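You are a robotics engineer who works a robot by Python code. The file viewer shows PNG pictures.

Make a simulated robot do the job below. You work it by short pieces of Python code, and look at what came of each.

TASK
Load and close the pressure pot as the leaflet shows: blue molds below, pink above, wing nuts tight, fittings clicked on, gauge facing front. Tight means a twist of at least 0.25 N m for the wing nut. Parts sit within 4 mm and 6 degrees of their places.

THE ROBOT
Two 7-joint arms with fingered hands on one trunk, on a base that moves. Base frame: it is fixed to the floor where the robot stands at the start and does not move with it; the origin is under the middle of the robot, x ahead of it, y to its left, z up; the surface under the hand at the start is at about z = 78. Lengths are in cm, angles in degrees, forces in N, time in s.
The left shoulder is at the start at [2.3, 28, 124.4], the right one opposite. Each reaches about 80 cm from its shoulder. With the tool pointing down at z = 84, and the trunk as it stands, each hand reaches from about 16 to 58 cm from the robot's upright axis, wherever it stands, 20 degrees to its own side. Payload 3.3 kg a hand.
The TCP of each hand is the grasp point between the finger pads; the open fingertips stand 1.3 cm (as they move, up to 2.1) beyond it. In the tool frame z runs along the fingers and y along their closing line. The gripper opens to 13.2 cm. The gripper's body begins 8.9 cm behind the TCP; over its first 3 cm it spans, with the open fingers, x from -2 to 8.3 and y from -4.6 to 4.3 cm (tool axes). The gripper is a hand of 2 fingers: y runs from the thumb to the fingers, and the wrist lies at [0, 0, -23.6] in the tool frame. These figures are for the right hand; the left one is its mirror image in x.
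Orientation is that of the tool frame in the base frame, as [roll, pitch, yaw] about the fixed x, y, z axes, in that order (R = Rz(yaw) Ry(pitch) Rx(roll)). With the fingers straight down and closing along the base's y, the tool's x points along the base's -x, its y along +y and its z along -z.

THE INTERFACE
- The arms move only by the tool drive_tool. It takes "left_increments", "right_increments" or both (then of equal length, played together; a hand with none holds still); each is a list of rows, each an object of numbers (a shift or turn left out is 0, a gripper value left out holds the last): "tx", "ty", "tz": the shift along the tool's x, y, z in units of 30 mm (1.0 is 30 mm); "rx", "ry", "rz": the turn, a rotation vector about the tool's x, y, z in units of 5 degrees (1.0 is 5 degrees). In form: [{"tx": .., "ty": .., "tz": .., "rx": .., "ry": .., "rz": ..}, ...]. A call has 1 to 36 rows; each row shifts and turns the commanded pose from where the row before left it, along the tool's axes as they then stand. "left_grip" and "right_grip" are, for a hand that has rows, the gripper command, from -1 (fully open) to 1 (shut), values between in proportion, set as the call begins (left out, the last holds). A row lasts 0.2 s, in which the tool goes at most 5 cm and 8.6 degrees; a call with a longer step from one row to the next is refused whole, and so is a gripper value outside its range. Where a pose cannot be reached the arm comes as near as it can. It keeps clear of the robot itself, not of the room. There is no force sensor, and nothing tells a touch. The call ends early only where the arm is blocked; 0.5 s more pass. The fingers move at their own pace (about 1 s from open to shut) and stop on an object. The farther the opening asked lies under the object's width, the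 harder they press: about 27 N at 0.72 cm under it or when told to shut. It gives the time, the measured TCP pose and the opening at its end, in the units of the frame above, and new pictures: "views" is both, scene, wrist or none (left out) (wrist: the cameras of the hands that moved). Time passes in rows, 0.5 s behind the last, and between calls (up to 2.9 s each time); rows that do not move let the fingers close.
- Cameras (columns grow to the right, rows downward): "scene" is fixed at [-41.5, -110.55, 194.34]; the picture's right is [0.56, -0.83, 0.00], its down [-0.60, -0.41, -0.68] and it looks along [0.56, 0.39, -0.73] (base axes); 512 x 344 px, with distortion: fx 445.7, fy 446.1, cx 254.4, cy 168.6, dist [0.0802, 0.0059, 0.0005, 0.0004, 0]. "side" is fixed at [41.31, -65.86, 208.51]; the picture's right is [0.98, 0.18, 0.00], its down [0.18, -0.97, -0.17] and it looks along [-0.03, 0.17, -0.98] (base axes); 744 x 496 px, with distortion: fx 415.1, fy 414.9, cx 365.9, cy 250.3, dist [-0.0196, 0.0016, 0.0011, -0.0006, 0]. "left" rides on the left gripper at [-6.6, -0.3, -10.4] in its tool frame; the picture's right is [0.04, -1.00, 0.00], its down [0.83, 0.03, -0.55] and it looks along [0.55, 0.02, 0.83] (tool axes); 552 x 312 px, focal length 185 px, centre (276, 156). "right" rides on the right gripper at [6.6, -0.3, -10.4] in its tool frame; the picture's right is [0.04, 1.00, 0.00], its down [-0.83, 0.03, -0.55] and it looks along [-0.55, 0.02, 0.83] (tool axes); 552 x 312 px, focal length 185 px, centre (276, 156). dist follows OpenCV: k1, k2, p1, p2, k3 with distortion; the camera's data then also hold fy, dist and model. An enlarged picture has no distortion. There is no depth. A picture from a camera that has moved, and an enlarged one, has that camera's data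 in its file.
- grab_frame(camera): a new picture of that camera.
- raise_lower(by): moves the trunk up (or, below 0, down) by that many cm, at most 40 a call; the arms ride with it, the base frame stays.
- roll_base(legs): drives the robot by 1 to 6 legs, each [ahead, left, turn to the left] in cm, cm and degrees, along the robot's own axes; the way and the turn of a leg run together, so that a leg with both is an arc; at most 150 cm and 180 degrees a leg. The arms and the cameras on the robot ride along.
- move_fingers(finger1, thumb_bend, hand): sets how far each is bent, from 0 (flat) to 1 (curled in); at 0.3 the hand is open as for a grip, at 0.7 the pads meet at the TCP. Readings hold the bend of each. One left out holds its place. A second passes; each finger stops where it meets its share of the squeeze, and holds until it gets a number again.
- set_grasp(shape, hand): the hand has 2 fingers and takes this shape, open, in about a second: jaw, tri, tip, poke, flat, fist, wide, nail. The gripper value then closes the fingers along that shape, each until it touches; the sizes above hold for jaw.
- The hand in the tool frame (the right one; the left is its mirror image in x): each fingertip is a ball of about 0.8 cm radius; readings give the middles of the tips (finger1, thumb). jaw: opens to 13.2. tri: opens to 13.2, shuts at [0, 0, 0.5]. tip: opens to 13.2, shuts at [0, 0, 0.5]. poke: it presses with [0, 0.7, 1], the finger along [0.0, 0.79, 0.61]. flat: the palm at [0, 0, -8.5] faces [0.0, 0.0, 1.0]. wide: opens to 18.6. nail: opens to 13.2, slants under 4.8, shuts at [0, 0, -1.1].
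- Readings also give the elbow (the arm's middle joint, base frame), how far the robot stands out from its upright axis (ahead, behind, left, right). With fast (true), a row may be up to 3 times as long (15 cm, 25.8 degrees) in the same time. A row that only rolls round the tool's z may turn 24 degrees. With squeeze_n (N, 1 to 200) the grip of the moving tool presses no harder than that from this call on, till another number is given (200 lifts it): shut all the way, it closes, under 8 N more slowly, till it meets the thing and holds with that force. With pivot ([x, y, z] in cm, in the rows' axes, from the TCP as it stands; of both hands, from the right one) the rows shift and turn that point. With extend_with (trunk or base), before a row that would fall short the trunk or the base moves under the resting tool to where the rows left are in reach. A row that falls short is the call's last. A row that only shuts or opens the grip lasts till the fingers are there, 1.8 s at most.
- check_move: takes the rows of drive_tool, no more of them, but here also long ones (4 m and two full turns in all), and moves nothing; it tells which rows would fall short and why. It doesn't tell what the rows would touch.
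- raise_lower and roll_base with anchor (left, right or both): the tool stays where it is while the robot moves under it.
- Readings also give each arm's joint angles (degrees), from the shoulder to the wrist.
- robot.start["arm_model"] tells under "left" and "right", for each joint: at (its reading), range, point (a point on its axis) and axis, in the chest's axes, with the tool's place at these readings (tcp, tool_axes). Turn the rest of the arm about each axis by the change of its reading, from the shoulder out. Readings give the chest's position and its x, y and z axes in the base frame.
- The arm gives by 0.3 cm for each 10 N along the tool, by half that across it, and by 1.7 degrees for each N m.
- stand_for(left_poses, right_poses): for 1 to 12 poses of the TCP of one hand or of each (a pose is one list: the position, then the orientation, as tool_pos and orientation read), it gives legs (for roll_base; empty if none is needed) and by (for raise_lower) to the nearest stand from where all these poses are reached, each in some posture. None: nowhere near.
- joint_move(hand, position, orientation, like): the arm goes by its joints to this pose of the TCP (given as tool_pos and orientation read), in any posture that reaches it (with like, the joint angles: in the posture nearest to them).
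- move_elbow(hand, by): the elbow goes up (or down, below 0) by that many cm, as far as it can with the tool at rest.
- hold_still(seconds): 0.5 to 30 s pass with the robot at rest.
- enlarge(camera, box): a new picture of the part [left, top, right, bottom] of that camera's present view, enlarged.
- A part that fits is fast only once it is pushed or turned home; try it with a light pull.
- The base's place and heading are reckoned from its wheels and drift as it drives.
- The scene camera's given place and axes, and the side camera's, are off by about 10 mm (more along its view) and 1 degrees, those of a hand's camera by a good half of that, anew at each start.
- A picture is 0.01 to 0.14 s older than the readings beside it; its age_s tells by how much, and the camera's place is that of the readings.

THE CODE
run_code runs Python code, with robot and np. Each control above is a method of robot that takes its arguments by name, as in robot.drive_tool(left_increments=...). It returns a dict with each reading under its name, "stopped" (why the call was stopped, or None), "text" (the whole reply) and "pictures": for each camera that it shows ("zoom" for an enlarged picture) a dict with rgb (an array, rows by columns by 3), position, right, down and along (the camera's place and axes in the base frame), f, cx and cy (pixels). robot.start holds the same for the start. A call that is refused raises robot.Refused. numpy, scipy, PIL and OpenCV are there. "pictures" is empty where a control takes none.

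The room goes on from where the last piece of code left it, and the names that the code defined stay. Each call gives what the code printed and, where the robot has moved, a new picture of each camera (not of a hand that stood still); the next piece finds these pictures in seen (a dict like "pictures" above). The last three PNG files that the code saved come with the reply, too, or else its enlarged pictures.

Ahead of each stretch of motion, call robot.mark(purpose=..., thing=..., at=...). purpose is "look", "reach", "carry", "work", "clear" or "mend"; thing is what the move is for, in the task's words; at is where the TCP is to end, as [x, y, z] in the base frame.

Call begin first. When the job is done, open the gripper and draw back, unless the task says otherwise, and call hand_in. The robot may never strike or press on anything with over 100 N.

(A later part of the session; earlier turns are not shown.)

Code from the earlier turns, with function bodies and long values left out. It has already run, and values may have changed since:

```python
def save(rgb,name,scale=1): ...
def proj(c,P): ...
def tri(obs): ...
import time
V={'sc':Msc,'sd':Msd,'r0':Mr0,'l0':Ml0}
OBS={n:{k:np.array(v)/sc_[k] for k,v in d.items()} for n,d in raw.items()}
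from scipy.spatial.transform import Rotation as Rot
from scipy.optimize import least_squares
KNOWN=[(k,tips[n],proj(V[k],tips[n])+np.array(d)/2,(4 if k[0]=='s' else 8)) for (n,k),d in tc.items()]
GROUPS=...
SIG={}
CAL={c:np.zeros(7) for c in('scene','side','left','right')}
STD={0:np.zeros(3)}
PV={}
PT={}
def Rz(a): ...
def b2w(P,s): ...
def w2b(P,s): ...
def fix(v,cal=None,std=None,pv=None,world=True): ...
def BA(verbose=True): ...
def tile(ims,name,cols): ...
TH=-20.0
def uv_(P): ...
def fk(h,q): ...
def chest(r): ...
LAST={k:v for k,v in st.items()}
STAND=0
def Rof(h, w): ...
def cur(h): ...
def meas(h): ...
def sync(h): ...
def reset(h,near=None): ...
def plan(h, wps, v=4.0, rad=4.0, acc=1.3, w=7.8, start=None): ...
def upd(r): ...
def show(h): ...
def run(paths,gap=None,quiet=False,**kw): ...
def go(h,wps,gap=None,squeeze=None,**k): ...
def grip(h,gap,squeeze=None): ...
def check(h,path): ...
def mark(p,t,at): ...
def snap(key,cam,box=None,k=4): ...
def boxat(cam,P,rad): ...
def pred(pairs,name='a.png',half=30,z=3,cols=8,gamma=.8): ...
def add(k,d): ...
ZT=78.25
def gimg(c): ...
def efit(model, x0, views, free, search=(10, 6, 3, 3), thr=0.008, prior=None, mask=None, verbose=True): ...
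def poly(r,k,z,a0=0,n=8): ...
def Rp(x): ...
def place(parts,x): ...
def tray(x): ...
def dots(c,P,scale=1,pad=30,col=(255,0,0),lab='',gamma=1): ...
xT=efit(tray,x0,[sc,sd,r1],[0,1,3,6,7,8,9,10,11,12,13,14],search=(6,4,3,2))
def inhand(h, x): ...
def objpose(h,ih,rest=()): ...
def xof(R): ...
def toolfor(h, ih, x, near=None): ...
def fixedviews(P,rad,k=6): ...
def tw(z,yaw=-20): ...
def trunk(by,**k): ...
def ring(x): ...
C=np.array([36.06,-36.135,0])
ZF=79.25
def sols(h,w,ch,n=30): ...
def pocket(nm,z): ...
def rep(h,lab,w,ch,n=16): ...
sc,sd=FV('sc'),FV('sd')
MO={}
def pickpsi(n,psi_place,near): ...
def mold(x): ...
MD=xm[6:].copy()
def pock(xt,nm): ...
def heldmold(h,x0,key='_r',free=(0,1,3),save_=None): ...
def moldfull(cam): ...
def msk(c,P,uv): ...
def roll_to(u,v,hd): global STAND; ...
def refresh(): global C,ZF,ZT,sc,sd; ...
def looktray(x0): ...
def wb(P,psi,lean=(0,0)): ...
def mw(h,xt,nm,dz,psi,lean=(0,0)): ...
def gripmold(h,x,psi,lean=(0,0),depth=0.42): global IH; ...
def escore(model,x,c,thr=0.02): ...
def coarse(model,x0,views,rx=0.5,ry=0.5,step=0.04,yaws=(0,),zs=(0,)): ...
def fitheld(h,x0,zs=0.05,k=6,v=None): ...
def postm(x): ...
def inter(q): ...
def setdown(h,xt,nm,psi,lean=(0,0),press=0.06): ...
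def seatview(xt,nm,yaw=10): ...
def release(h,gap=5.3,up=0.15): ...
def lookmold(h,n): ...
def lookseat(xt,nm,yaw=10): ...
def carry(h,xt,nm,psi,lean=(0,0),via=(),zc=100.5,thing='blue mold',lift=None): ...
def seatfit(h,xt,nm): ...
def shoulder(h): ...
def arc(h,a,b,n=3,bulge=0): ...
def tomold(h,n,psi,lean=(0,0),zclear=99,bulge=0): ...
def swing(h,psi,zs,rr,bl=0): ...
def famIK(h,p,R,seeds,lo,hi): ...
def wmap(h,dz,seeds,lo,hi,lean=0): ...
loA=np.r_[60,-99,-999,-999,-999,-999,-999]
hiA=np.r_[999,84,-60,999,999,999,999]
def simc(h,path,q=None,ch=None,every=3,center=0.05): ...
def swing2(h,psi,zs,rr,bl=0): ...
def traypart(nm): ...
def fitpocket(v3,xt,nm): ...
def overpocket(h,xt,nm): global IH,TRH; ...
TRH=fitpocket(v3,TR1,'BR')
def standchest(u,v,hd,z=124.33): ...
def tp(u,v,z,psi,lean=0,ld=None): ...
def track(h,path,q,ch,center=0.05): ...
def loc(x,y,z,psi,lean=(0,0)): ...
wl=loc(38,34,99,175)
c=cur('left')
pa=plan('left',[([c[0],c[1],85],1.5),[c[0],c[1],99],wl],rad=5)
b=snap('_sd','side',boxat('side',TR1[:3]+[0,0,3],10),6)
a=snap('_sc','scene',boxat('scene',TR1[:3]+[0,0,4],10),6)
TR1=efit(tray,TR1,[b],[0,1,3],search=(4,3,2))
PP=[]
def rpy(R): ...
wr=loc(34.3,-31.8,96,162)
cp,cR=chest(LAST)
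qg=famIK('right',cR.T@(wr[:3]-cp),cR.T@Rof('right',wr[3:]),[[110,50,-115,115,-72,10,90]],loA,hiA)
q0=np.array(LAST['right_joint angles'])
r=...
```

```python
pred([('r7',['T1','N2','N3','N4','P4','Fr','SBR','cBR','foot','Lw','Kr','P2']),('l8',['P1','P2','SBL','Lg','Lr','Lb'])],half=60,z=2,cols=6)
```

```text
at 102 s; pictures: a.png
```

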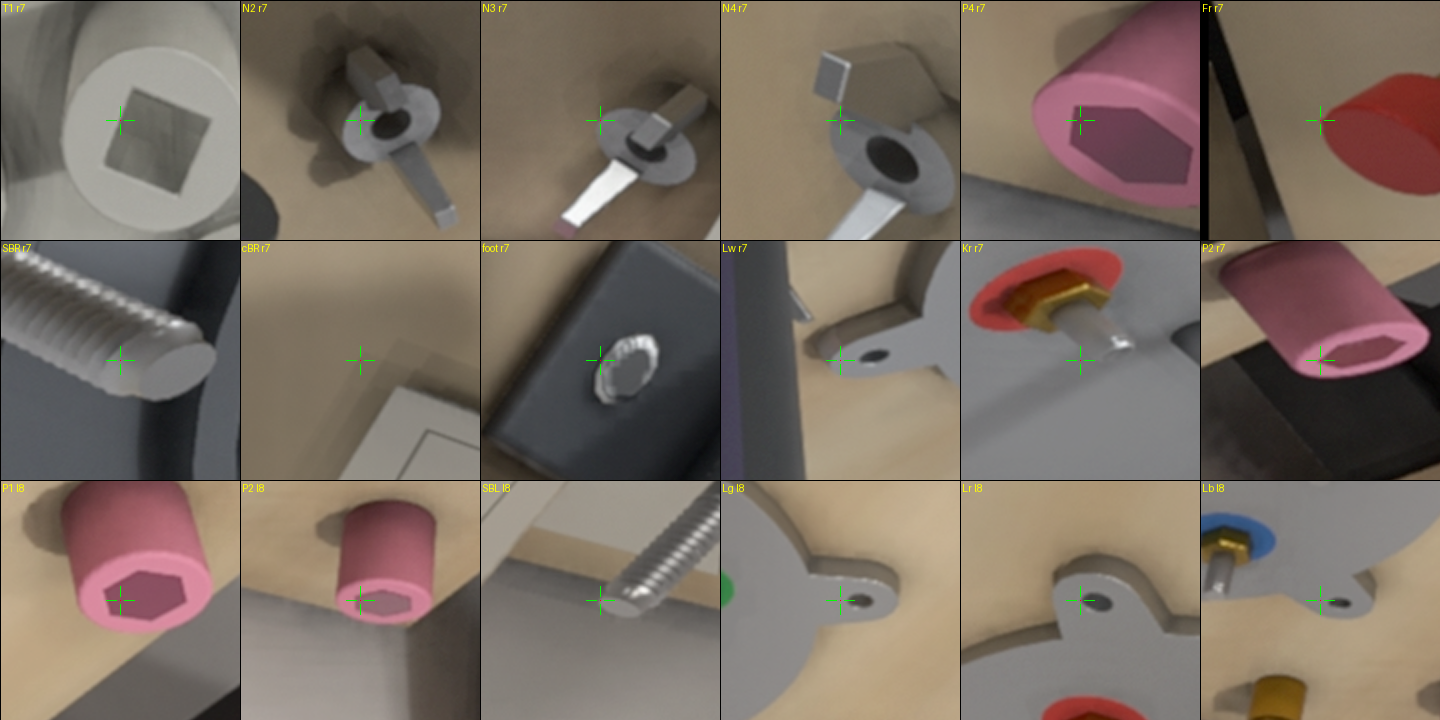

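```python
add('r7',{'T1':(37,21),'N2':(31,4),'N3':(48,26),'N4':(53,40),'P4':(52,26),'SBR':(54,12),'cBR':(38,26),'foot':(26,12),'Lw':(35,-4),'P2':(43,-9)})
SIG['foot','r7']=3;SIG['N3','r7']=2
add('l8',{'P1':(25,-4),'P2':(23,4),'SBL':(21,6),'Lg':(21,1),'Lr':(18,3),'Lb':(20,3)})
import inspect
PVS=np.array([.07,.07,.07,.13,.13,.13])
_c=BA.__code__
def BA(verbose=True):
    names=[n for n in OBS if len(OBS[n])>=2 or n in PT]
    used=sorted(set(k for n in names for k in OBS[n])|set(k for k,*_ in KNOWN))
    hv=[k for k in used if V[k]['name'] in('left','right')];stands=[s for s in STD if s!=0]
    for n in names:
        if n not in PT: PT[n]=tri([(fix(V[k]),uv) for k,uv in OBS[n].items()])[0]
    x0=np.concatenate([CAL[c] for c in CAL]+[STD[s] for s in stands]+[PV.get(k,np.zeros(6)) for k in hv]+[PT[n] for n in names])
    byv={k:[(i,OBS[n][k],SIG.get((n,k),SIG.get(n,0.6 if V[k]['name'][0]=='s' else 1.2))) for i,n in enumerate(names) if k in OBS[n]] for k in used}
    byv={k:(np.array([a[0] for a in l],int),np.array([a[1] for a in l]).reshape(-1,2),np.array([a[2] for a in l])) for k,l in byv.items()}
    G=[[names.index(n) for n in g if n in names] for g in GROUPS];LV={k:{a:b for a,b in V[k].items() if a not in('rgb','_g')} for k in used}
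    def un(x):
        i=0;cal={}
        for c in CAL: cal[c]=x[i:i+7];i+=7
        std={0:np.zeros(3)}
        for s in stands: std[s]=x[i:i+3];i+=3
        pv={}
        for k in hv: pv[k]=x[i:i+6];i+=6
        return cal,std,pv,x[i:].reshape(-1,3)
    def res(x,rep=False):
        cal,std,pv,P=un(x);r=[];F={k:fix(LV[k],cal,std,pv.get(k)) for k in used}
        for k in used:
            idx,uv,sg=byv[k]
            if len(idx):
                e=(proj(F[k],P[idx])-uv); r.append((e/sg[:,None]).ravel())
                bad=[(names[i],ee.round(1).tolist()) for i,ee,s in zip(idx,e,sg) if np.linalg.norm(ee)>2.5*s] if rep else 0
                if bad: print(k,bad)
        for k,Pk,uv,sg in KNOWN:
            e=proj(fix(LV[k],cal,std,None,False) if V[k]['name'] in('left','right') else F[k],Pk)-uv;r.append(e/sg)
        for g in G:
            if len(g)>1: r.append((P[g,2]-P[g,2].mean())/0.03)
        for c in cal: r.append(cal[c]/(np.array([1,1,1.5,1,1,1,.003]) if c[0]=='s' else np.array([.5,.5,.7,.6,.6,.6,.003])))
        for s in stands: r.append(std[s]/3)
        for k in hv: r.append(pv[k]/PVS)
        return np.concatenate(r)
    s=least_squares(res,x0,loss='soft_l1',f_scale=2.0,x_scale='jac',max_nfev=12)
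    cal,std,pv,P=un(s.x);CAL.update(cal);STD.update(std);PV.update(pv)
    for n,p in zip(names,P): PT[n]=p
    if verbose:
        res(s.x,True)
        for c in CAL: print(c,CAL[c].round(2))
        print({t:STD[t].round(2).tolist() for t in stands})
t=time.time();BA();print(time.time()-t);print({k:PV[k].round(2).tolist() for k in PV});refresh()
x1=efit(tray,np.r_[PT['T1'][:2],ZT,-20,0,0,xT[6:]],[sc,sd],[0,1,2,3],search=(4,3,2));print(x1[:4].round(2))
x1h=efit(tray,x1,[fix(V['r7'])],[0,1,2,3],search=(8,4,3,2));print(x1h[:4].round(2))
```

```text
scene [ 0.32 -0.23  0.08 -0.19  0.6   0.38  0.  ]
side [-0.15  0.54 -0.97  0.12  0.03 -0.46 -0.  ]
left [ 0.46 -0.16  0.94 -0.31  0.05  0.16 -0.  ]
right [ 0.08 -0.38 -0.32  0.26  0.19 -0.18  0.  ]
{1: [0.64, 0.41, 0.81], 2: [0.6, -0.26, 0.15]}
10.306811571121216
{'r0': [0.04, -0.02, -0.01, -0.02, 0.01, -0.11], 'l0': [0.0, 0.03, -0.02, 0.08, -0.04, 0.03], 'r1': [-0.02, -0.03, -0.03, -0.0, -0.07, -0.01], 'r2': [0.05, 0.0, -0.05, 0.02, 0.01, 0.02], 'r4': [-0.05, 0.07, 0.03, -0.05, 0.04, 0.05], 'l1': [0.01, 0.09, -0.03, 0.08, 0.03, -0.03], 'r5': [0.0, 0.02, 0.04, 0.06, 0.05, 0.04], 'l2': [-0.03, 0.0, -0.03, 0.05, 0.01, 0.01], 'l3': [-0.01, -0.04, 0.01, -0.02, 0.02, 0.02], 'l3b': [0.02, -0.05, 0.0, -0.03, -0.02, -0.0], 'l4': [0.02, 0.05, 0.09, 0.01, -0.01, -0.02], 'l5': [-0.09, -0.03, 0.0, -0.05, 0.09, 0.05], 'l6': [-0.02, -0.02, 0.01, -0.08, 0.08, -0.09], 'l7': [0.07, -0.0, -0.01, 0.0, -0.06, -0.01], 'l8': [0.03, 0.0, 0.04, -0.04, -0.1, 0.05], 'r7': [-0.03, -0.02, -0.01, 0.02, -0.01, -0.01]}
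C [ 36.04 -36.17  92.02] ZT 78.27 ZF 79.30
efit n [500, 512] med 0.25 inl 0.97
[ 40.75 -66.7   78.3  -20.04]
efit n [512] med 0.25 inl 0.98
[ 40.76 -66.68  78.36 -20.04]
at 102 s; pictures: none, as the robot has not moved
```

```python
P=x1h[:3].copy();P[2]=ZT
go('right',[wb(P+[0,0,11],180),(wb(P+[0,0,5.4],180),2.5)],rad=3);sync('right')
go('right',[wb(P+[0,0,3.9],180)],v=1.0);grip('right',0,squeeze=27)
v=snap('_r','right',[150,0,400,215],k=3)
xg=efit(tray,x1h,[v],range(6),search=(10,6,4,3));print(xg[:6].round(2));IH=inhand('right',xg);print(IH[0].round(2));sync('right')
def tw(z,P=None,yaw=-20): return toolfor('right',IH,np.r_[(C if P is None else P)[:2],z,yaw,0,0])
c=cur('right');w=tw(92.6);w[4:]=0
pa=plan('right',[([c[0],c[1],90],2.5),[c[0]-2.5,c[1]+1,100.5,w[3],0,0],[w[0],w[1],100.5],(w,2)],v=3.5,rad=4)
r=check('right',np.vstack([pa,tw(88),tw(84.2)]))
if 'every row' in r['text']:
    mark('carry','upper tray',tw(84.3));run({'right':pa})
    v=snap('_r','right',[130,0,420,215],k=3);b=snap('_sd','side',boxat('side',[36,-36,93],12),6)
    xe=objpose('right',IH,xT[6:]);xb=efit(tray,xe,[v],range(6),search=(10,6,4,3));xa=efit(tray,xb,[b],[0,1,3],search=(6,4,3))
    xr=efit(ring,np.r_[C,0,0,0,9.98],[v],[0,1,2],search=(10,5,3))
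    print('hand',xb[:6].round(2),'side',xa[:4].round(2),'rim by hand',xr[:3].round(2),'C',C.round(2))
    tile([dots(v,np.vstack([tray(xb)[0],ring(xr)[0]]),700),dots(b,tray(xa)[0],700)],'a.png',2)
```

```text
right t 104.0 meas [ 40.21 -66.3   83.72 180.     0.1    0.1 ] err [0.13 0.12 0.05 0.15 0.1  0.1 ] gap 5.32 q [95.9, 43.1, -124.5, 108.4, -59.2, -5.9, 80.5] elb [36.2, -82.93, 124.62]
right t 104.7 meas [ 39.94 -66.5   82.21 179.4   -0.2   -0.3 ] err [-0.14 -0.08  0.04 -0.45 -0.2  -0.3 ] gap 5.32 q [93.5, 43.1, -124.8, 107.4, -57.3, -7.8, 80.0] elb [35.84, -82.76, 123.84]
right t 106.6 meas [ 39.96 -66.52  82.17 179.4   -0.2   -0.3 ] err [-0.12 -0.1  -0.   -0.45 -0.2  -0.3 ] gap 2.45 q [93.4, 43.2, -124.8, 107.3, -57.2, -7.9, 79.8] elb [35.9, -82.99, 123.8]
 tips [[-0.09, 1.93, 0.51], [0.02, -1.71, 0.44]] bend [0.64, 0.63]
efit n [459] med 0.25 inl 0.9
[ 40.74 -66.67  78.43 -20.59  -0.05   0.15]
[-0.1   0.09  3.74]
check 20 every row is in reach
right fingertips at the last pose, as now bent (base frame): [[35.3, -34.0, 87.5], [35.4, -37.7, 87.6]]
right t 111.4 meas [ 35.37 -36.06  96.19 180.4    0.2    0.  ] err [ 0.03 -0.04 -0.15  0.41  0.2   0.  ] gap 2.43 q [110.5, -12.4, -115.2, 74.2, -66.3, 26.2, 105.5] elb [31.35, -56.17, 132.24]
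efit n [462] med 0.3 inl 0.87
efit n [346] med 0.41 inl 0.72
efit n [115] med 0.25 inl 0.83
hand [ 36.07 -36.3   92.63 -20.1    0.81   1.15] side [ 36.11 -36.23  92.63 -20.2 ] rim by hand [ 36.03 -36.27  92.05] C [ 36.04 -36.17  92.02]
at 111 s; pictures: scene, right, side, a.png
```

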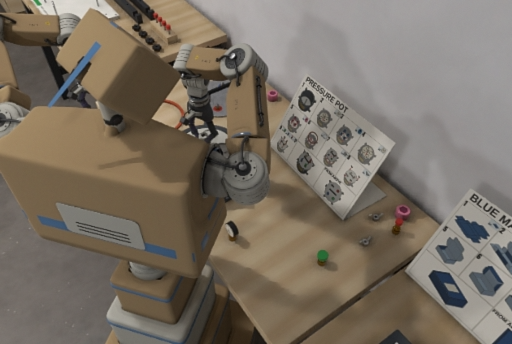

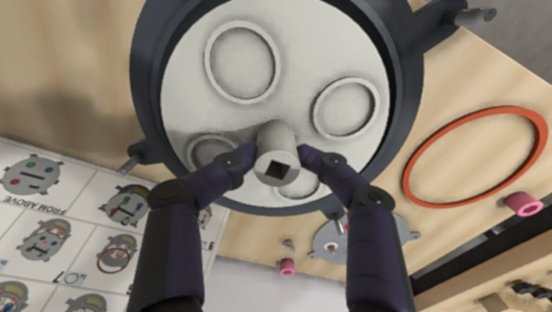

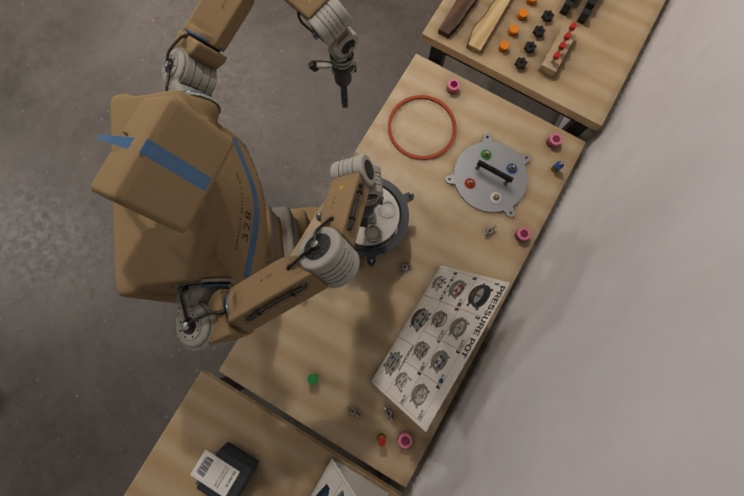

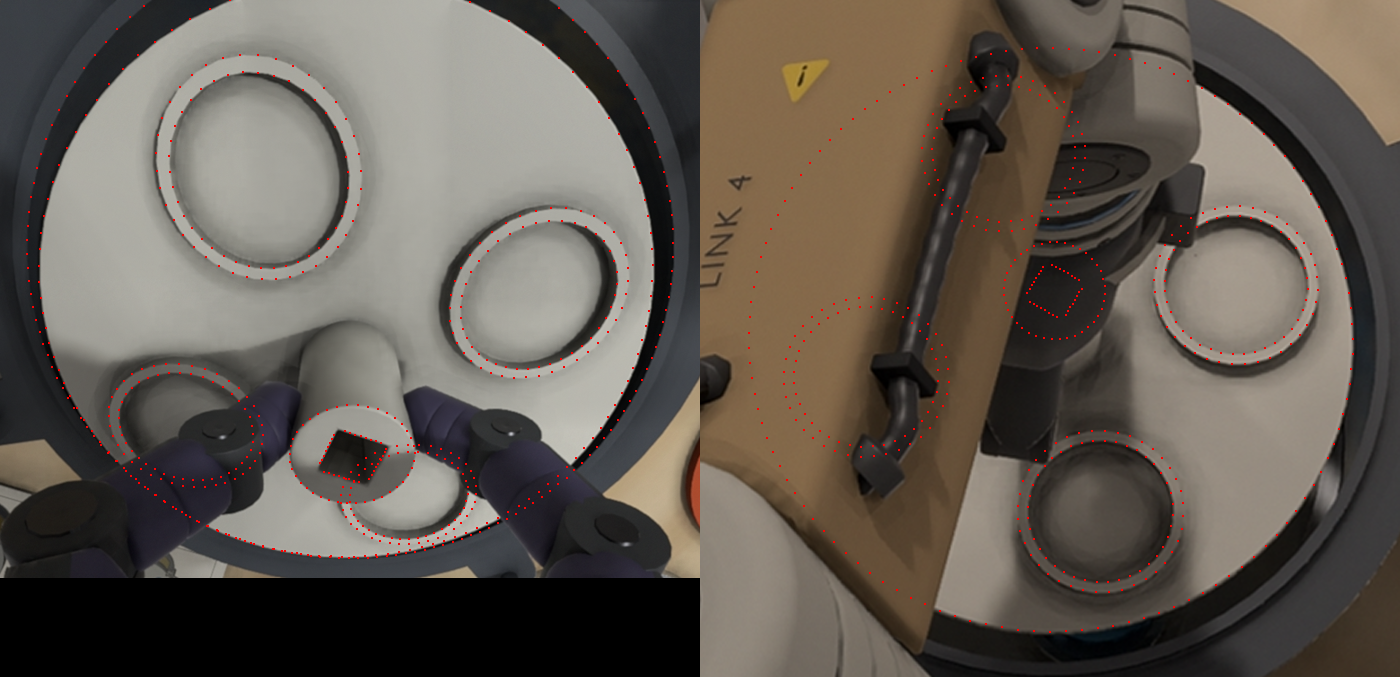

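```python
IH=inhand('right',xb);sync('right');PC=xr[:3].copy()
go('right',[tw(90.9,PC)],v=1.2)
x=objpose('right',IH);print(x.round(2),(x[:2]-PC[:2]).round(2))
if np.hypot(*(x[:2]-PC[:2]))<0.22:
    e=x[:2]-PC[:2];c=cur('right');m=meas('right');d=np.r_[-0.6*e,0,0,0,0]
    go('right',[c+d+[0,0,88.8-x[2],0,0,0]],v=0.7)
    v=snap('_r','right',[130,0,420,215],k=3);xb=efit(tray,objpose('right',IH,xT[6:]),[v],range(6),search=(10,6,4,3));print('hand',xb[:6].round(2),objpose('right',IH).round(2))
    dots(v,tray(xb)[0],600).save('a.png')
```

```text
right t 112.2 meas [ 35.21 -36.06  94.58 180.3   -0.6   -0.9 ] err [-0.07  0.04  0.13 -0.2   0.02  0.24] gap 2.43 q [108.1, -11.5, -115.3, 76.4, -64.8, 22.0, 106.9] elb [31.85, -56.35, 131.37]
[ 35.96 -36.25  91.03 -20.2    0.02   0.24] [-0.07  0.02]
right t 113.3 meas [ 35.26 -36.05  92.43 180.41  -0.89  -1.01] err [-0.06  0.06  0.21 -0.1  -0.28  0.14] gap 2.43 q [105.2, -11.7, -116.5, 76.1, -63.5, 19.1, 107.0] elb [32.13, -56.37, 130.06]
efit n [450] med 0.28 inl 0.91
hand [ 36.07 -36.33  88.53 -20.1   -0.16  -0.07] [ 36.03 -36.23  88.88 -20.1   -0.28   0.14]
at 113 s; pictures: scene, right, side, a.png
```

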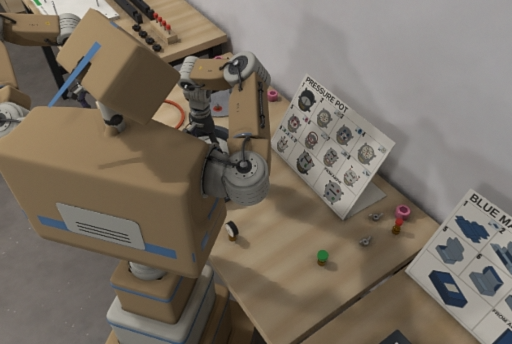

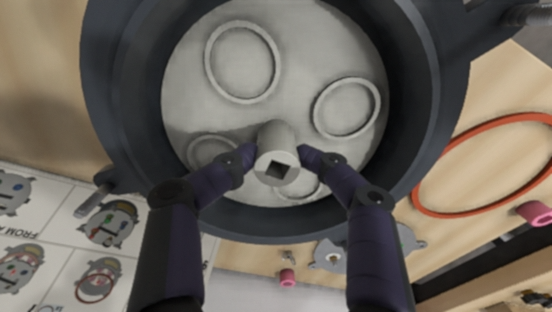

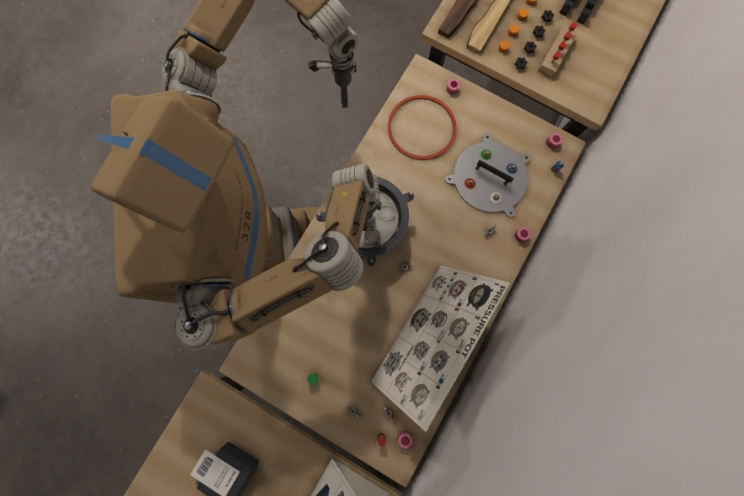

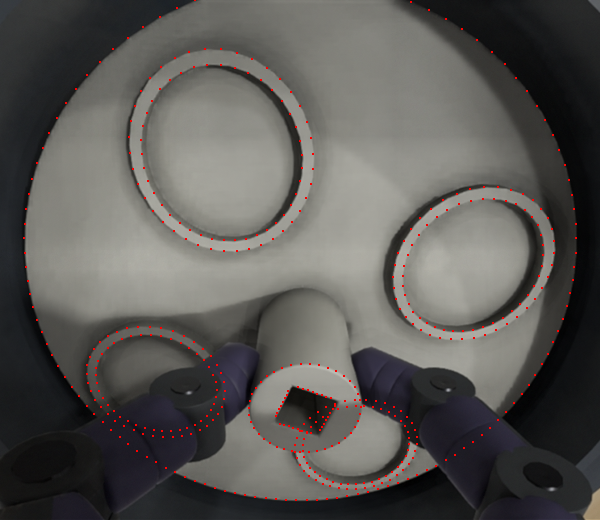

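```python
IH=inhand('right',xb);c=cur('right');x=objpose('right',IH)
go('right',[c+[0,0,85.2-x[2],0,0,0],(c+[0,0,84.2-x[2],0,0,0],0.6)],v=1.5,rad=1)
v=snap('_r','right',[130,0,420,215],k=3);xb=efit(tray,objpose('right',IH,xT[6:]),[v],range(6),search=(10,6,4,3));print('hand',xb[:6].round(2),objpose('right',IH).round(2))
dots(v,tray(xb)[0],600).save('a.png')
```

```text
right t 114.7 meas [ 35.36 -35.95  88.36 180.41  -0.89  -1.01] err [ 0.04  0.16  0.47 -0.1  -0.28  0.14] gap 2.43 q [99.4, -13.0, -119.5, 72.7, -61.0, 15.6, 105.5] elb [32.06, -55.73, 126.89]
efit n [436] med 0.26 inl 0.89
hand [ 36.12 -36.15  84.59 -20.23  -0.26   0.01] [ 36.17 -36.23  84.46 -20.1   -0.16  -0.07]
at 115 s; pictures: scene, right, side, a.png
```

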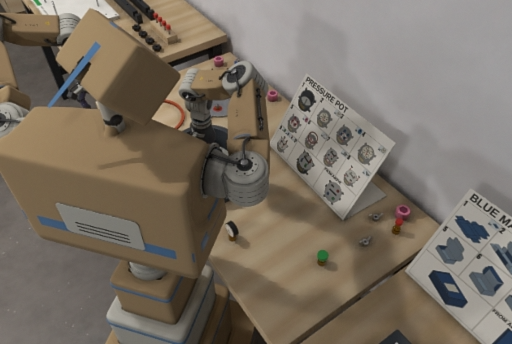

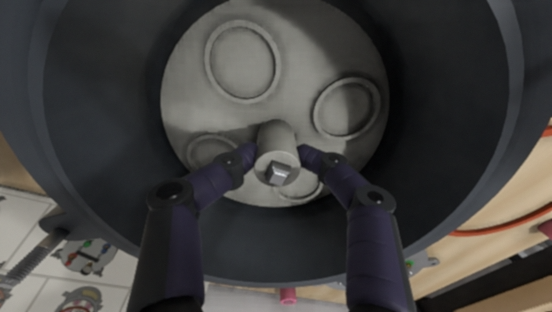

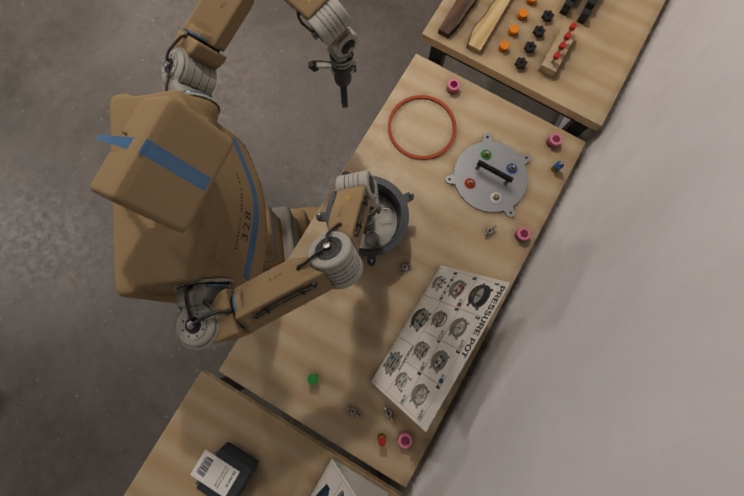

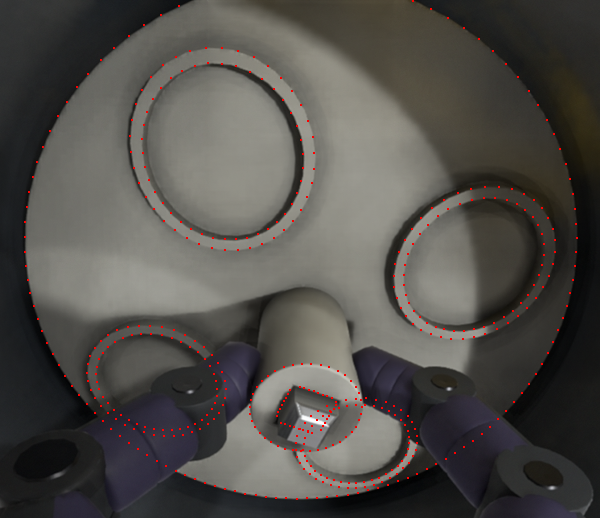

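```python
def handsph(h,gap=5.4):
    s=1 if h=='right' else -1;t=gap/2+.8;d=min(6.9,t+1.1) if gap<10 else 6.9
    S=[(0,y*t,.5,.85) for y in(-1,1)]+[(0,y*d,-1.8,1.1) for y in(-1,1)]+[(0,y*5.6,-4.7,1.3) for y in(-1,1)]+[(0,y*4.4,-7,1.3) for y in(-1,1)]
    S+=[(0,y,-10.7,2.2) for y in(-2.4,0,2.4)]+[(s*7,-.3,-10.7,1.8),(s*4,-.3,-11,1.0),(-s*3,0,-12,1.0),(0,0,-14.5,3.3),(0,0,-18,3.6),(0,0,-23.6,5.0),(0,0,-28,5.0)]
    return np.array(S,float)
def dleaf(P):
    o=PT['cBL'];ex=PT['cBR']-o;ey=PT['cTL']-o;Lx,Ly=np.linalg.norm(ex),np.linalg.norm(ey);ex=ex/Lx;ey=ey/Ly
    a=np.clip((P-o)@ex,0,Lx);b=np.clip((P-o)@ey,0,Ly);d1=np.linalg.norm(P-(o+a[:,None]*ex+b[:,None]*ey),axis=1)
    Q=uv_(P);d2=np.linalg.norm(np.maximum(0,np.maximum([31,-42,78]-Q,Q-[45,0.5,80])),axis=1)
    return np.minimum(d1,d2)
def dseg(P,a,b): a,b=np.array(a,float),np.array(b,float);t=np.clip((P-a)@(b-a)/((b-a)@(b-a)),0,1);return np.linalg.norm(P-a-t[:,None]*(b-a),axis=1)
def dpot(P):
    r=np.hypot(*(P[:,:2]-C[:2]).T);d=np.hypot(np.maximum(0,np.maximum(9.98-r,r-np.where(P[:,2]>90,12.2,10.6))),np.maximum(0,P[:,2]-92))
    for n in('SFL','SFR','SBL','SBR'): d=np.minimum(d,dseg(P,PT[n],PT[n]-[0,0,4])-.5)
    return d
EXTRA={n:(PT[n]-[0,0,1],np.r_[PT[n][:2],ZT],r) for n,r in(('Fr',1.2),('Fg',1.6),('Fb',1.3))}
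def clear(h,path,gap=5.4,held=None,skip=()):
    S=handsph(h,gap)
    if held is not None: S=np.vstack([S,held])
    out={}
    for w_ in path:
        P=b2w(w_[:3]+S[:,:3]@Rof(h,w_[3:]).T,STAND)
        D={'leaf':dleaf(P),'pot':dpot(P),'wall':49.5-uv_(P)[:,0],'bench':P[:,2]-ZT}
        for n,(a,b,r) in EXTRA.items(): D[n]=dseg(P,a,b)-r
        for k,d in D.items():
            d=d-S[:,3]
            if k not in skip and (k not in out or d.min()<out[k][0]): out[k]=(round(d.min(),1),int(d.argmin()),uv_(b2w(w_[:3],STAND)).round(0).tolist())
    print('clear',{k:(float(v_[0]),)+v_[1:] for k,v_ in out.items() if v_[0]<5})
def tb(u,v,z,psi,lean=0,ld=None):
    w=tp(u,v,z,psi,lean,ld);return np.r_[w2b(w[:3],STAND),w[3]-STD[STAND][2],w[4:]]
n='P4';psi=pickpsi(n,205,165);ln=15;print(psi-TH);M=MO[n];lean=ln*np.array([np.cos(np.radians(psi)),np.sin(np.radians(psi))])
def moldw(h,P,psi,lean,dz=0,depth=0.42):
    R=Rof(h,np.r_[psi-STD[STAND][2],lean]);w=wb(np.array(P[:3])+[0,0,3.03-depth-0.5+dz],psi,lean);w[:3]-=R[:,2]*0.5;return w
c=cur('right');pt=psi-TH
def p4path():
    c=cur('right')
    return plan('right',[([c[0],c[1],91],1.5),[c[0],c[1],98,c[3],0,0],tb(14,-22,97,195),tb(21,-42,90,pt,6),tb(30,-50,88,pt,ln),moldw('right',M,psi,lean,6),(moldw('right',M,psi,lean,2.4),2)],rad=5)
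pa=p4path();pb=plan('right',[moldw('right',M,psi,lean)],start=pa[-1])
TR2=np.r_[C[:2],ZF+5,-20,0,0,xT[6:]];l2_=ln*np.array([np.cos(np.radians(205)),np.sin(np.radians(205))])
pc=plan('right',[moldw('right',M,psi,lean,8.5),tb(30,-50,89.5,pt,ln),tb(22,-42,90.5,pt+5,ln),tb(16,-22,99.5,210,ln),tb(4.1,4.1,99.5,225,ln),moldw('right',pock(TR2,'BL'),205,l2_)],start=pb[-1],rad=5)
r=check('right',np.vstack([pa,pb]));r=check('right',np.vstack([pa,pb,pc]));clear('right',np.vstack([pa,pb]));clear('right',pc,4,[(0,0,1.3,2.5)],skip=['bench'])
Q,E=track('right',np.vstack([pa,pb,pc]),np.array(LAST['right_joint angles']),chest(LAST));print(E.max(),Q.min(0).round(0),Q.max(0).round(0))
```

```text
184.46709907537115
check 28 every row is in reach
right fingertips at the last pose, as now bent (base frame): [[58.0, -96.0, 80.5], [57.0, -99.6, 80.5]]
check 36 every row is in reach
right fingertips at the last pose, as now bent (base frame): [[39.8, -31.6, 87.0], [41.4, -35.0, 87.0]]
clear {'leaf': (1.8, 5, [36.0, -50.0, 87.0]), 'pot': (1.6, 1, [8.0, -13.0, 97.0]), 'bench': (1.3, 0, [42.0, -51.0, 81.0]), 'Fr': (2.2, 0, [36.0, -50.0, 87.0])}
clear {'leaf': (1.8, 5, [35.0, -50.0, 89.0]), 'pot': (1.4, 18, [4.0, 4.0, 94.0]), 'wall': (4.6, 18, [42.0, -51.0, 82.0]), 'Fr': (2.9, 18, [35.0, -50.0, 89.0])}
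2.9445423244412414e-07 [  70.  -12. -122.   29.  -82.  -19.   16.] [115.  88. -86. 129. -50.  23. 106.]
at 115 s; pictures: scene, side
```

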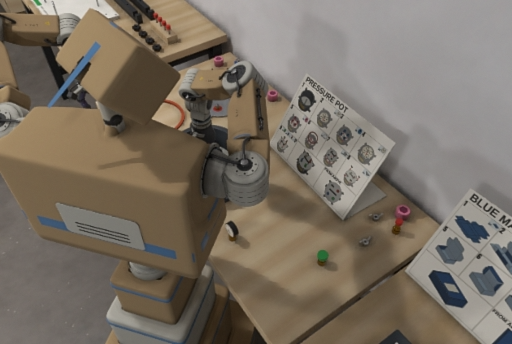

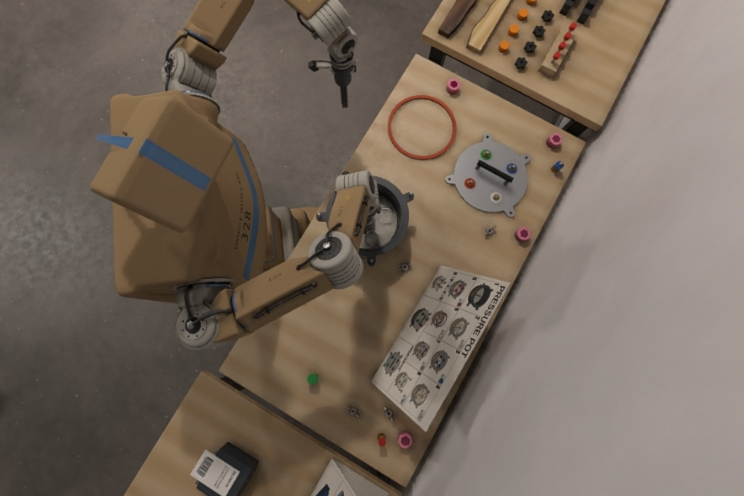

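```python
def p4path():
    c=cur('right')
    return plan('right',[([c[0],c[1],91],1.5),[c[0],c[1],98.5,c[3],0,0],tb(14,-22,97.5,195),tb(21,-43,90,pt,6),tb(30,-52,88.5,pt,ln),moldw('right',M+np.r_[-0.3,-0.7,np.zeros(7)],psi,lean,7),(moldw('right',M,psi,lean,2.4),2)],rad=5)
clear('right',p4path());r=check('right',p4path())
if 'every row' in r['text']:
    mark('clear','upper tray',np.r_[cur('right')[:2],98]);release('right',5.4,0.3)
    mark('reach','pink mold',moldw('right',M,psi,lean));run({'right':p4path()})
    x,v=lookmold('right',n);TR2,b=looktray(TR2)
    tile([dots(v,moldfull(v)(x)[0],480,pad=60),dots(b,tray(TR2)[0],700,gamma=.6)],'a.png',2)
```

```text
clear {'leaf': (3.2, 5, [37.0, -52.0, 88.0]), 'pot': (1.7, 1, [9.0, -14.0, 98.0]), 'bench': (3.7, 0, [42.0, -51.0, 83.0]), 'Fr': (3.1, 0, [37.0, -52.0, 88.0])}
check 25 every row is in reach
right fingertips at the last pose, as now bent (base frame): [[58.0, -96.0, 83.0], [57.0, -99.6, 83.0]]
right t 121.9 meas [ 57.4  -97.81  83.37 164.2  -14.43   4.08] err [-0.06  0.14  0.08 -0.12  0.02  0.07] gap 5.46 q [85.2, 62.0, -120.8, 48.7, -45.9, 13.2, 30.9] elb [30.77, -91.45, 121.3]
efit n [149] med 0.38 inl 0.81
seen [ 58.29 -98.14  78.48  29.53] known [ 58.34 -98.19  78.29  29.47]
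efit n [503] med 0.49 inl 0.9
tray [ 36.01 -36.14  84.3  -20.26]
at 122 s; pictures: scene, right, side, a.png
```

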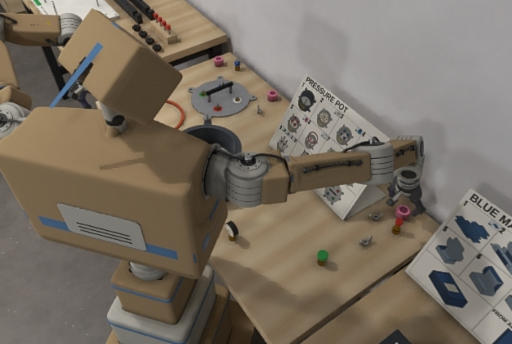

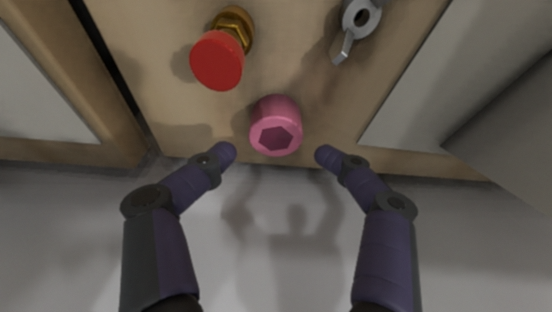

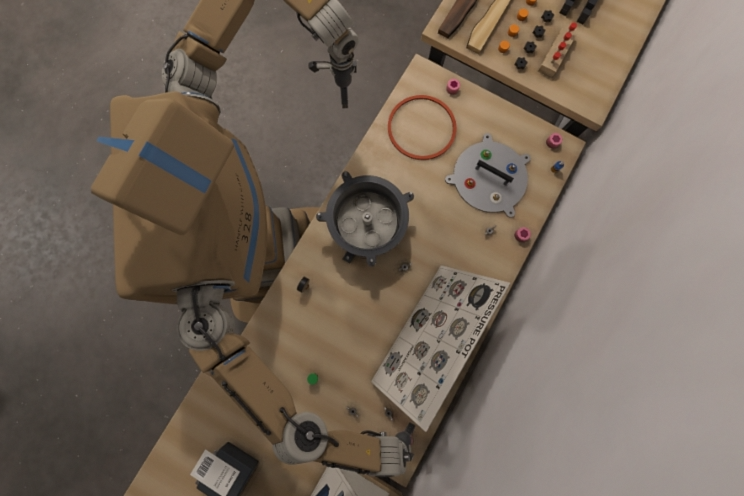

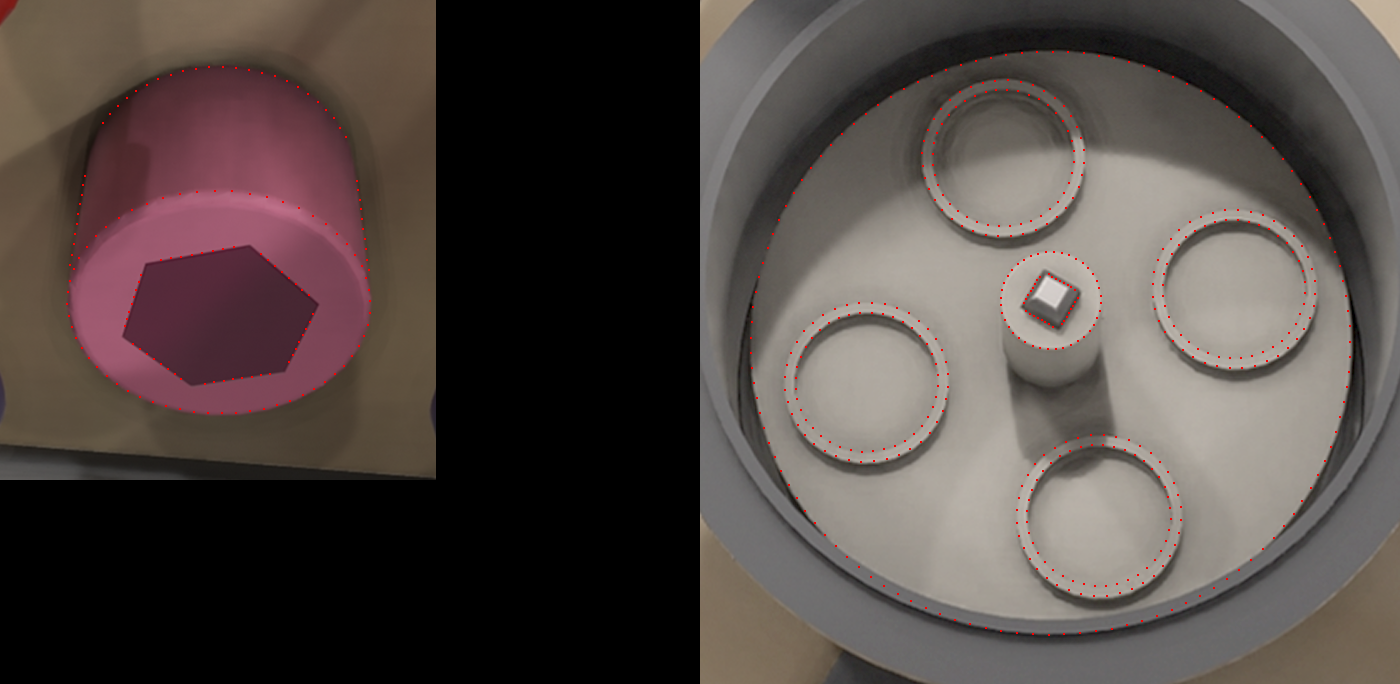

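```python
r8=snap('r8','right',[170,0,400,110],k=5);save(r8['rgb'],'b.png')
x[2]-=0.1
gripmold('right',x,psi,lean,depth=0.55)
def p4carry():
    c=cur('right');w=mw('right',TR2,'BL',1.6,205,l2_);hi=w.copy();hi[2]=99.5
    return plan('right',[(c+[-0.3,-0.7,8.5,0,0,0],3),tb(30,-52,90,pt,ln),tb(22,-43,90.5,pt+5,ln),tb(16,-22,100,210,ln),hi,(w,2.5)],rad=5)
pa=p4carry();clear('right',pa,4,[(0,0,1.3,2.5)],skip=['bench']);r=check('right',np.vstack([pa,mw('right',TR2,'BL',0,205,l2_)]))
if 'every row' in r['text']:
    mark('carry','pink mold',mw('right',TR2,'BL',0,205,l2_));run({'right':pa});overpocket('right',TR2,'BL')
```

```text
right t 123.0 meas [ 57.37 -97.81  80.84 164.2  -14.43   4.08] err [-0.04  0.09 -0.   -0.12  0.02  0.07] gap 5.46 q [79.4, 59.2, -120.1, 44.0, -41.8, 15.4, 31.9] elb [31.38, -90.58, 119.29]
right t 124.3 meas [ 57.4  -97.91  80.68 164.2  -14.43   4.08] err [-0.01 -0.01 -0.16 -0.12  0.02  0.07] gap 3.82 q [79.3, 59.1, -120.1, 43.7, -41.8, 15.6, 31.9] elb [31.19, -90.28, 119.44]
 tips [[-0.02, 2.42, 0.51], [-0.01, -2.62, 0.41]] bend [0.6, 0.58]
efit n [148] med 0.45 inl 0.69
held [ 58.28 -98.15  78.38  30.03   0.06  -0.6 ] [0.47 0.01 2.26]
clear {'leaf': (3.1, 5, [36.0, -52.0, 90.0]), 'pot': (1.5, 18, [4.0, 4.0, 89.0]), 'wall': (4.7, 18, [42.0, -51.0, 82.0]), 'Fr': (2.3, 18, [36.0, -52.0, 90.0])}
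check 28 every row is in reach
right fingertips at the last pose, as now bent (base frame): [[39.6, -31.2, 86.7], [41.8, -35.9, 86.8]]
right t 130.8 meas [ 40.56 -33.45  88.65 204.97 -13.68  -6.16] err [-0.01  0.07  0.15  0.13 -0.09  0.18] gap 3.71 q [98.5, -13.7, -119.4, 70.7, -59.9, 1.9, 80.1] elb [31.95, -55.25, 126.42]
efit n [138] med 0.96 inl 0.52
efit n [139] med 0.57 inl 0.7
mold [ 41.36 -33.67  86.26  69.42   0.74   1.33] IH [ 0.41 -0.05  2.36] 
pocket [ 41.27 -33.71  84.6 ] by hand cam [ 41.2  -33.77  84.85] [ 35.93 -36.17  84.55 -20.5 ]
at 131 s; pictures: scene, right, side, b.png, a.png
```

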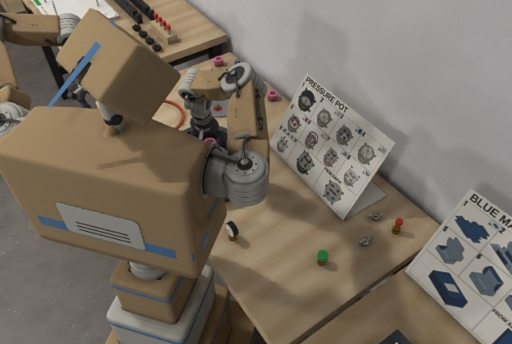

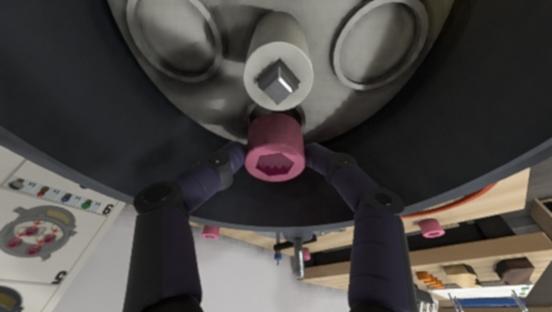

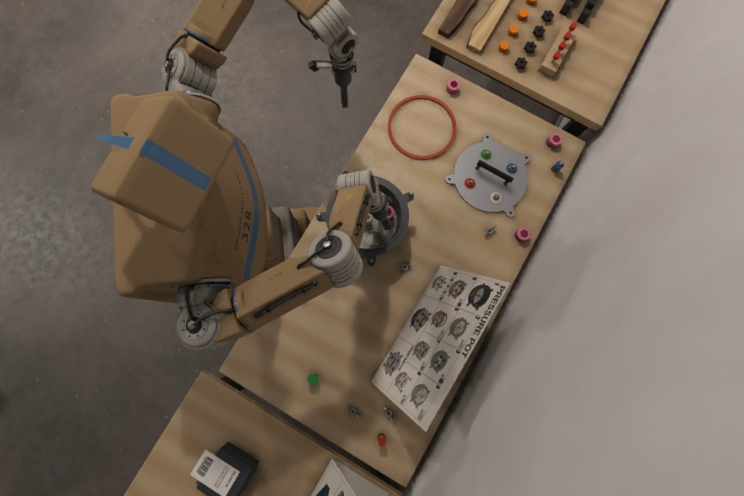

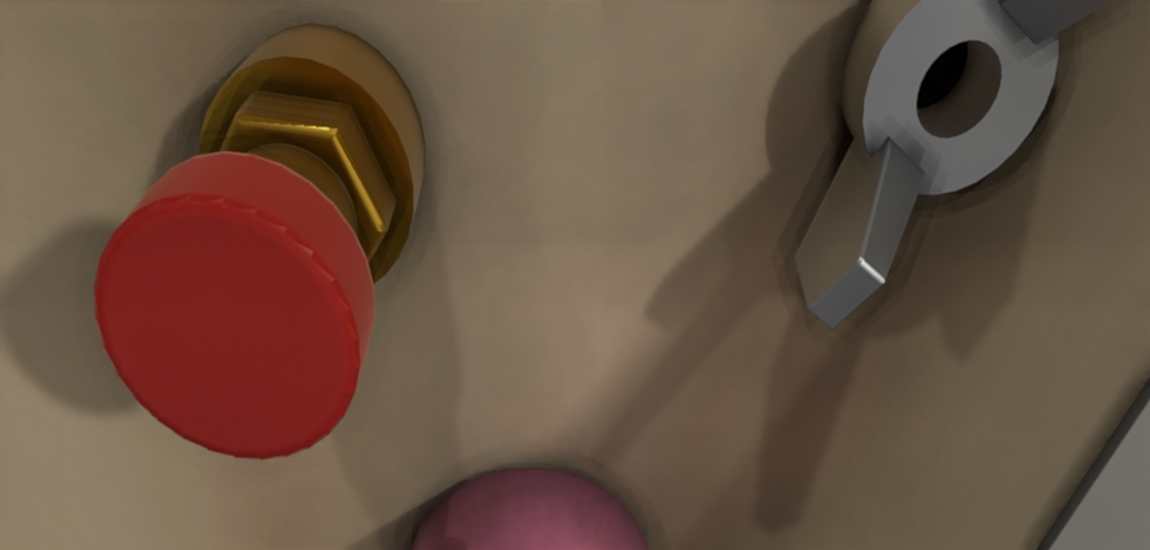

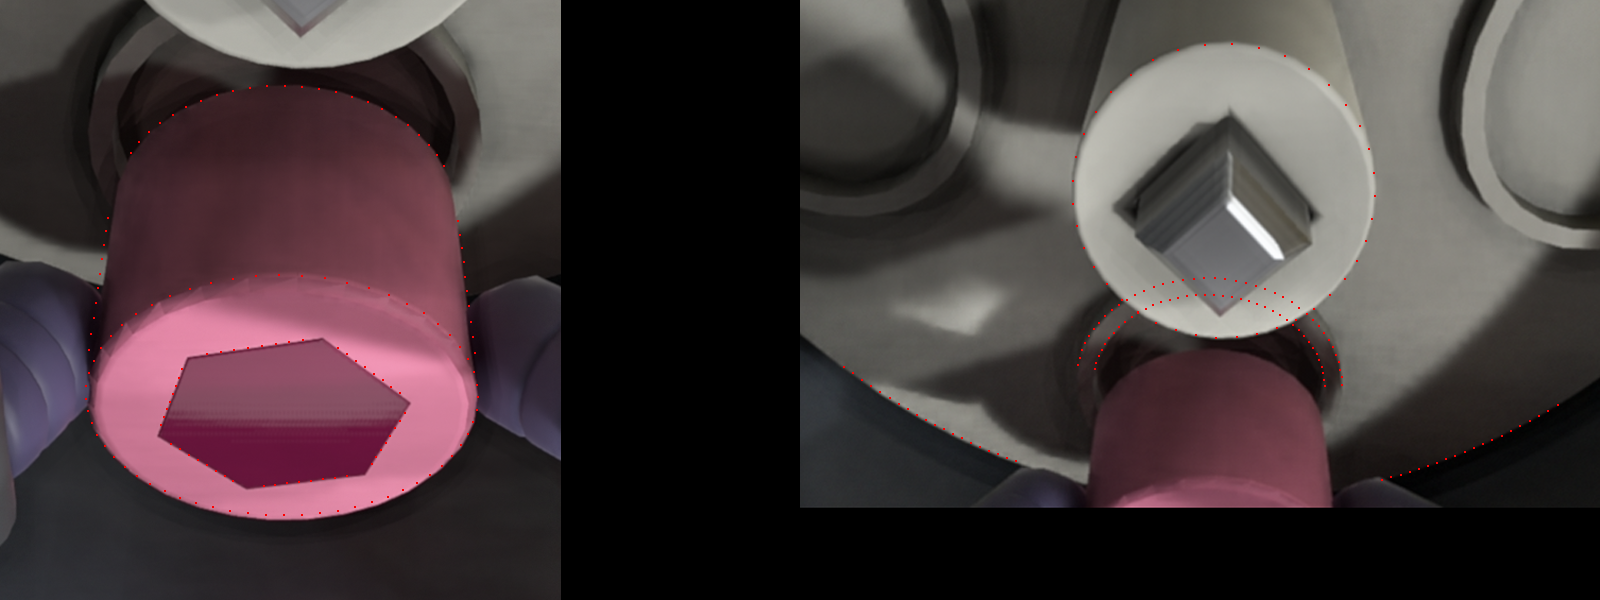

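```python
v=snap('_rr','right',[0,0,552,250],k=2)
xr=efit(ring,np.r_[C,0,0,0,9.98],[v],[0,1,2],search=(8,4,3));xt=efit(tray,TRH,[v],[0,1,2,3],search=(4,3,2));print('rim',xr[:3].round(2),'tray',xt[:4].round(2),'rim-tray',(xr[2]-xt[2]).round(2),'expected',(C[2]-ZF-5).round(2))
TRH=xt
setdown('right',TRH,'BL',205,l2_,press=0.03)
seatfit('right',TR2,'BL')
```

```text
efit n [66] med 0.23 inl 0.92
efit n [291] med 0.49 inl 0.84
rim [ 35.94 -36.22  91.98] tray [ 35.96 -36.19  84.52 -20.23] rim-tray 7.46 expected 7.72
right t 131.6 meas [ 40.56 -33.72  87.99 204.93 -13.52  -6.5 ] err [ 0.14 -0.17  0.16  0.08  0.07 -0.16] gap 3.71 q [97.4, -13.2, -119.7, 70.9, -59.2, 1.0, 80.0] elb [31.98, -55.51, 126.4]
xy err [ 0.14 -0.16]
right t 132.8 meas [ 40.38 -33.45  87.31 204.94 -13.75  -6.72] err [ 0.05  0.01  0.29  0.09 -0.16 -0.38] gap 3.69 q [96.3, -13.5, -120.1, 70.5, -58.6, -0.1, 80.0] elb [32.48, -55.58, 125.41]
now [ 41.19 -33.64  84.92] pocket [ 41.22 -33.76  84.82]
efit n [128] med 0.78 inl 0.6
hand cam [ 41.12 -33.82  84.79  69.41   0.97   1.26]
at 133 s; pictures: scene, right, side, a.png
```

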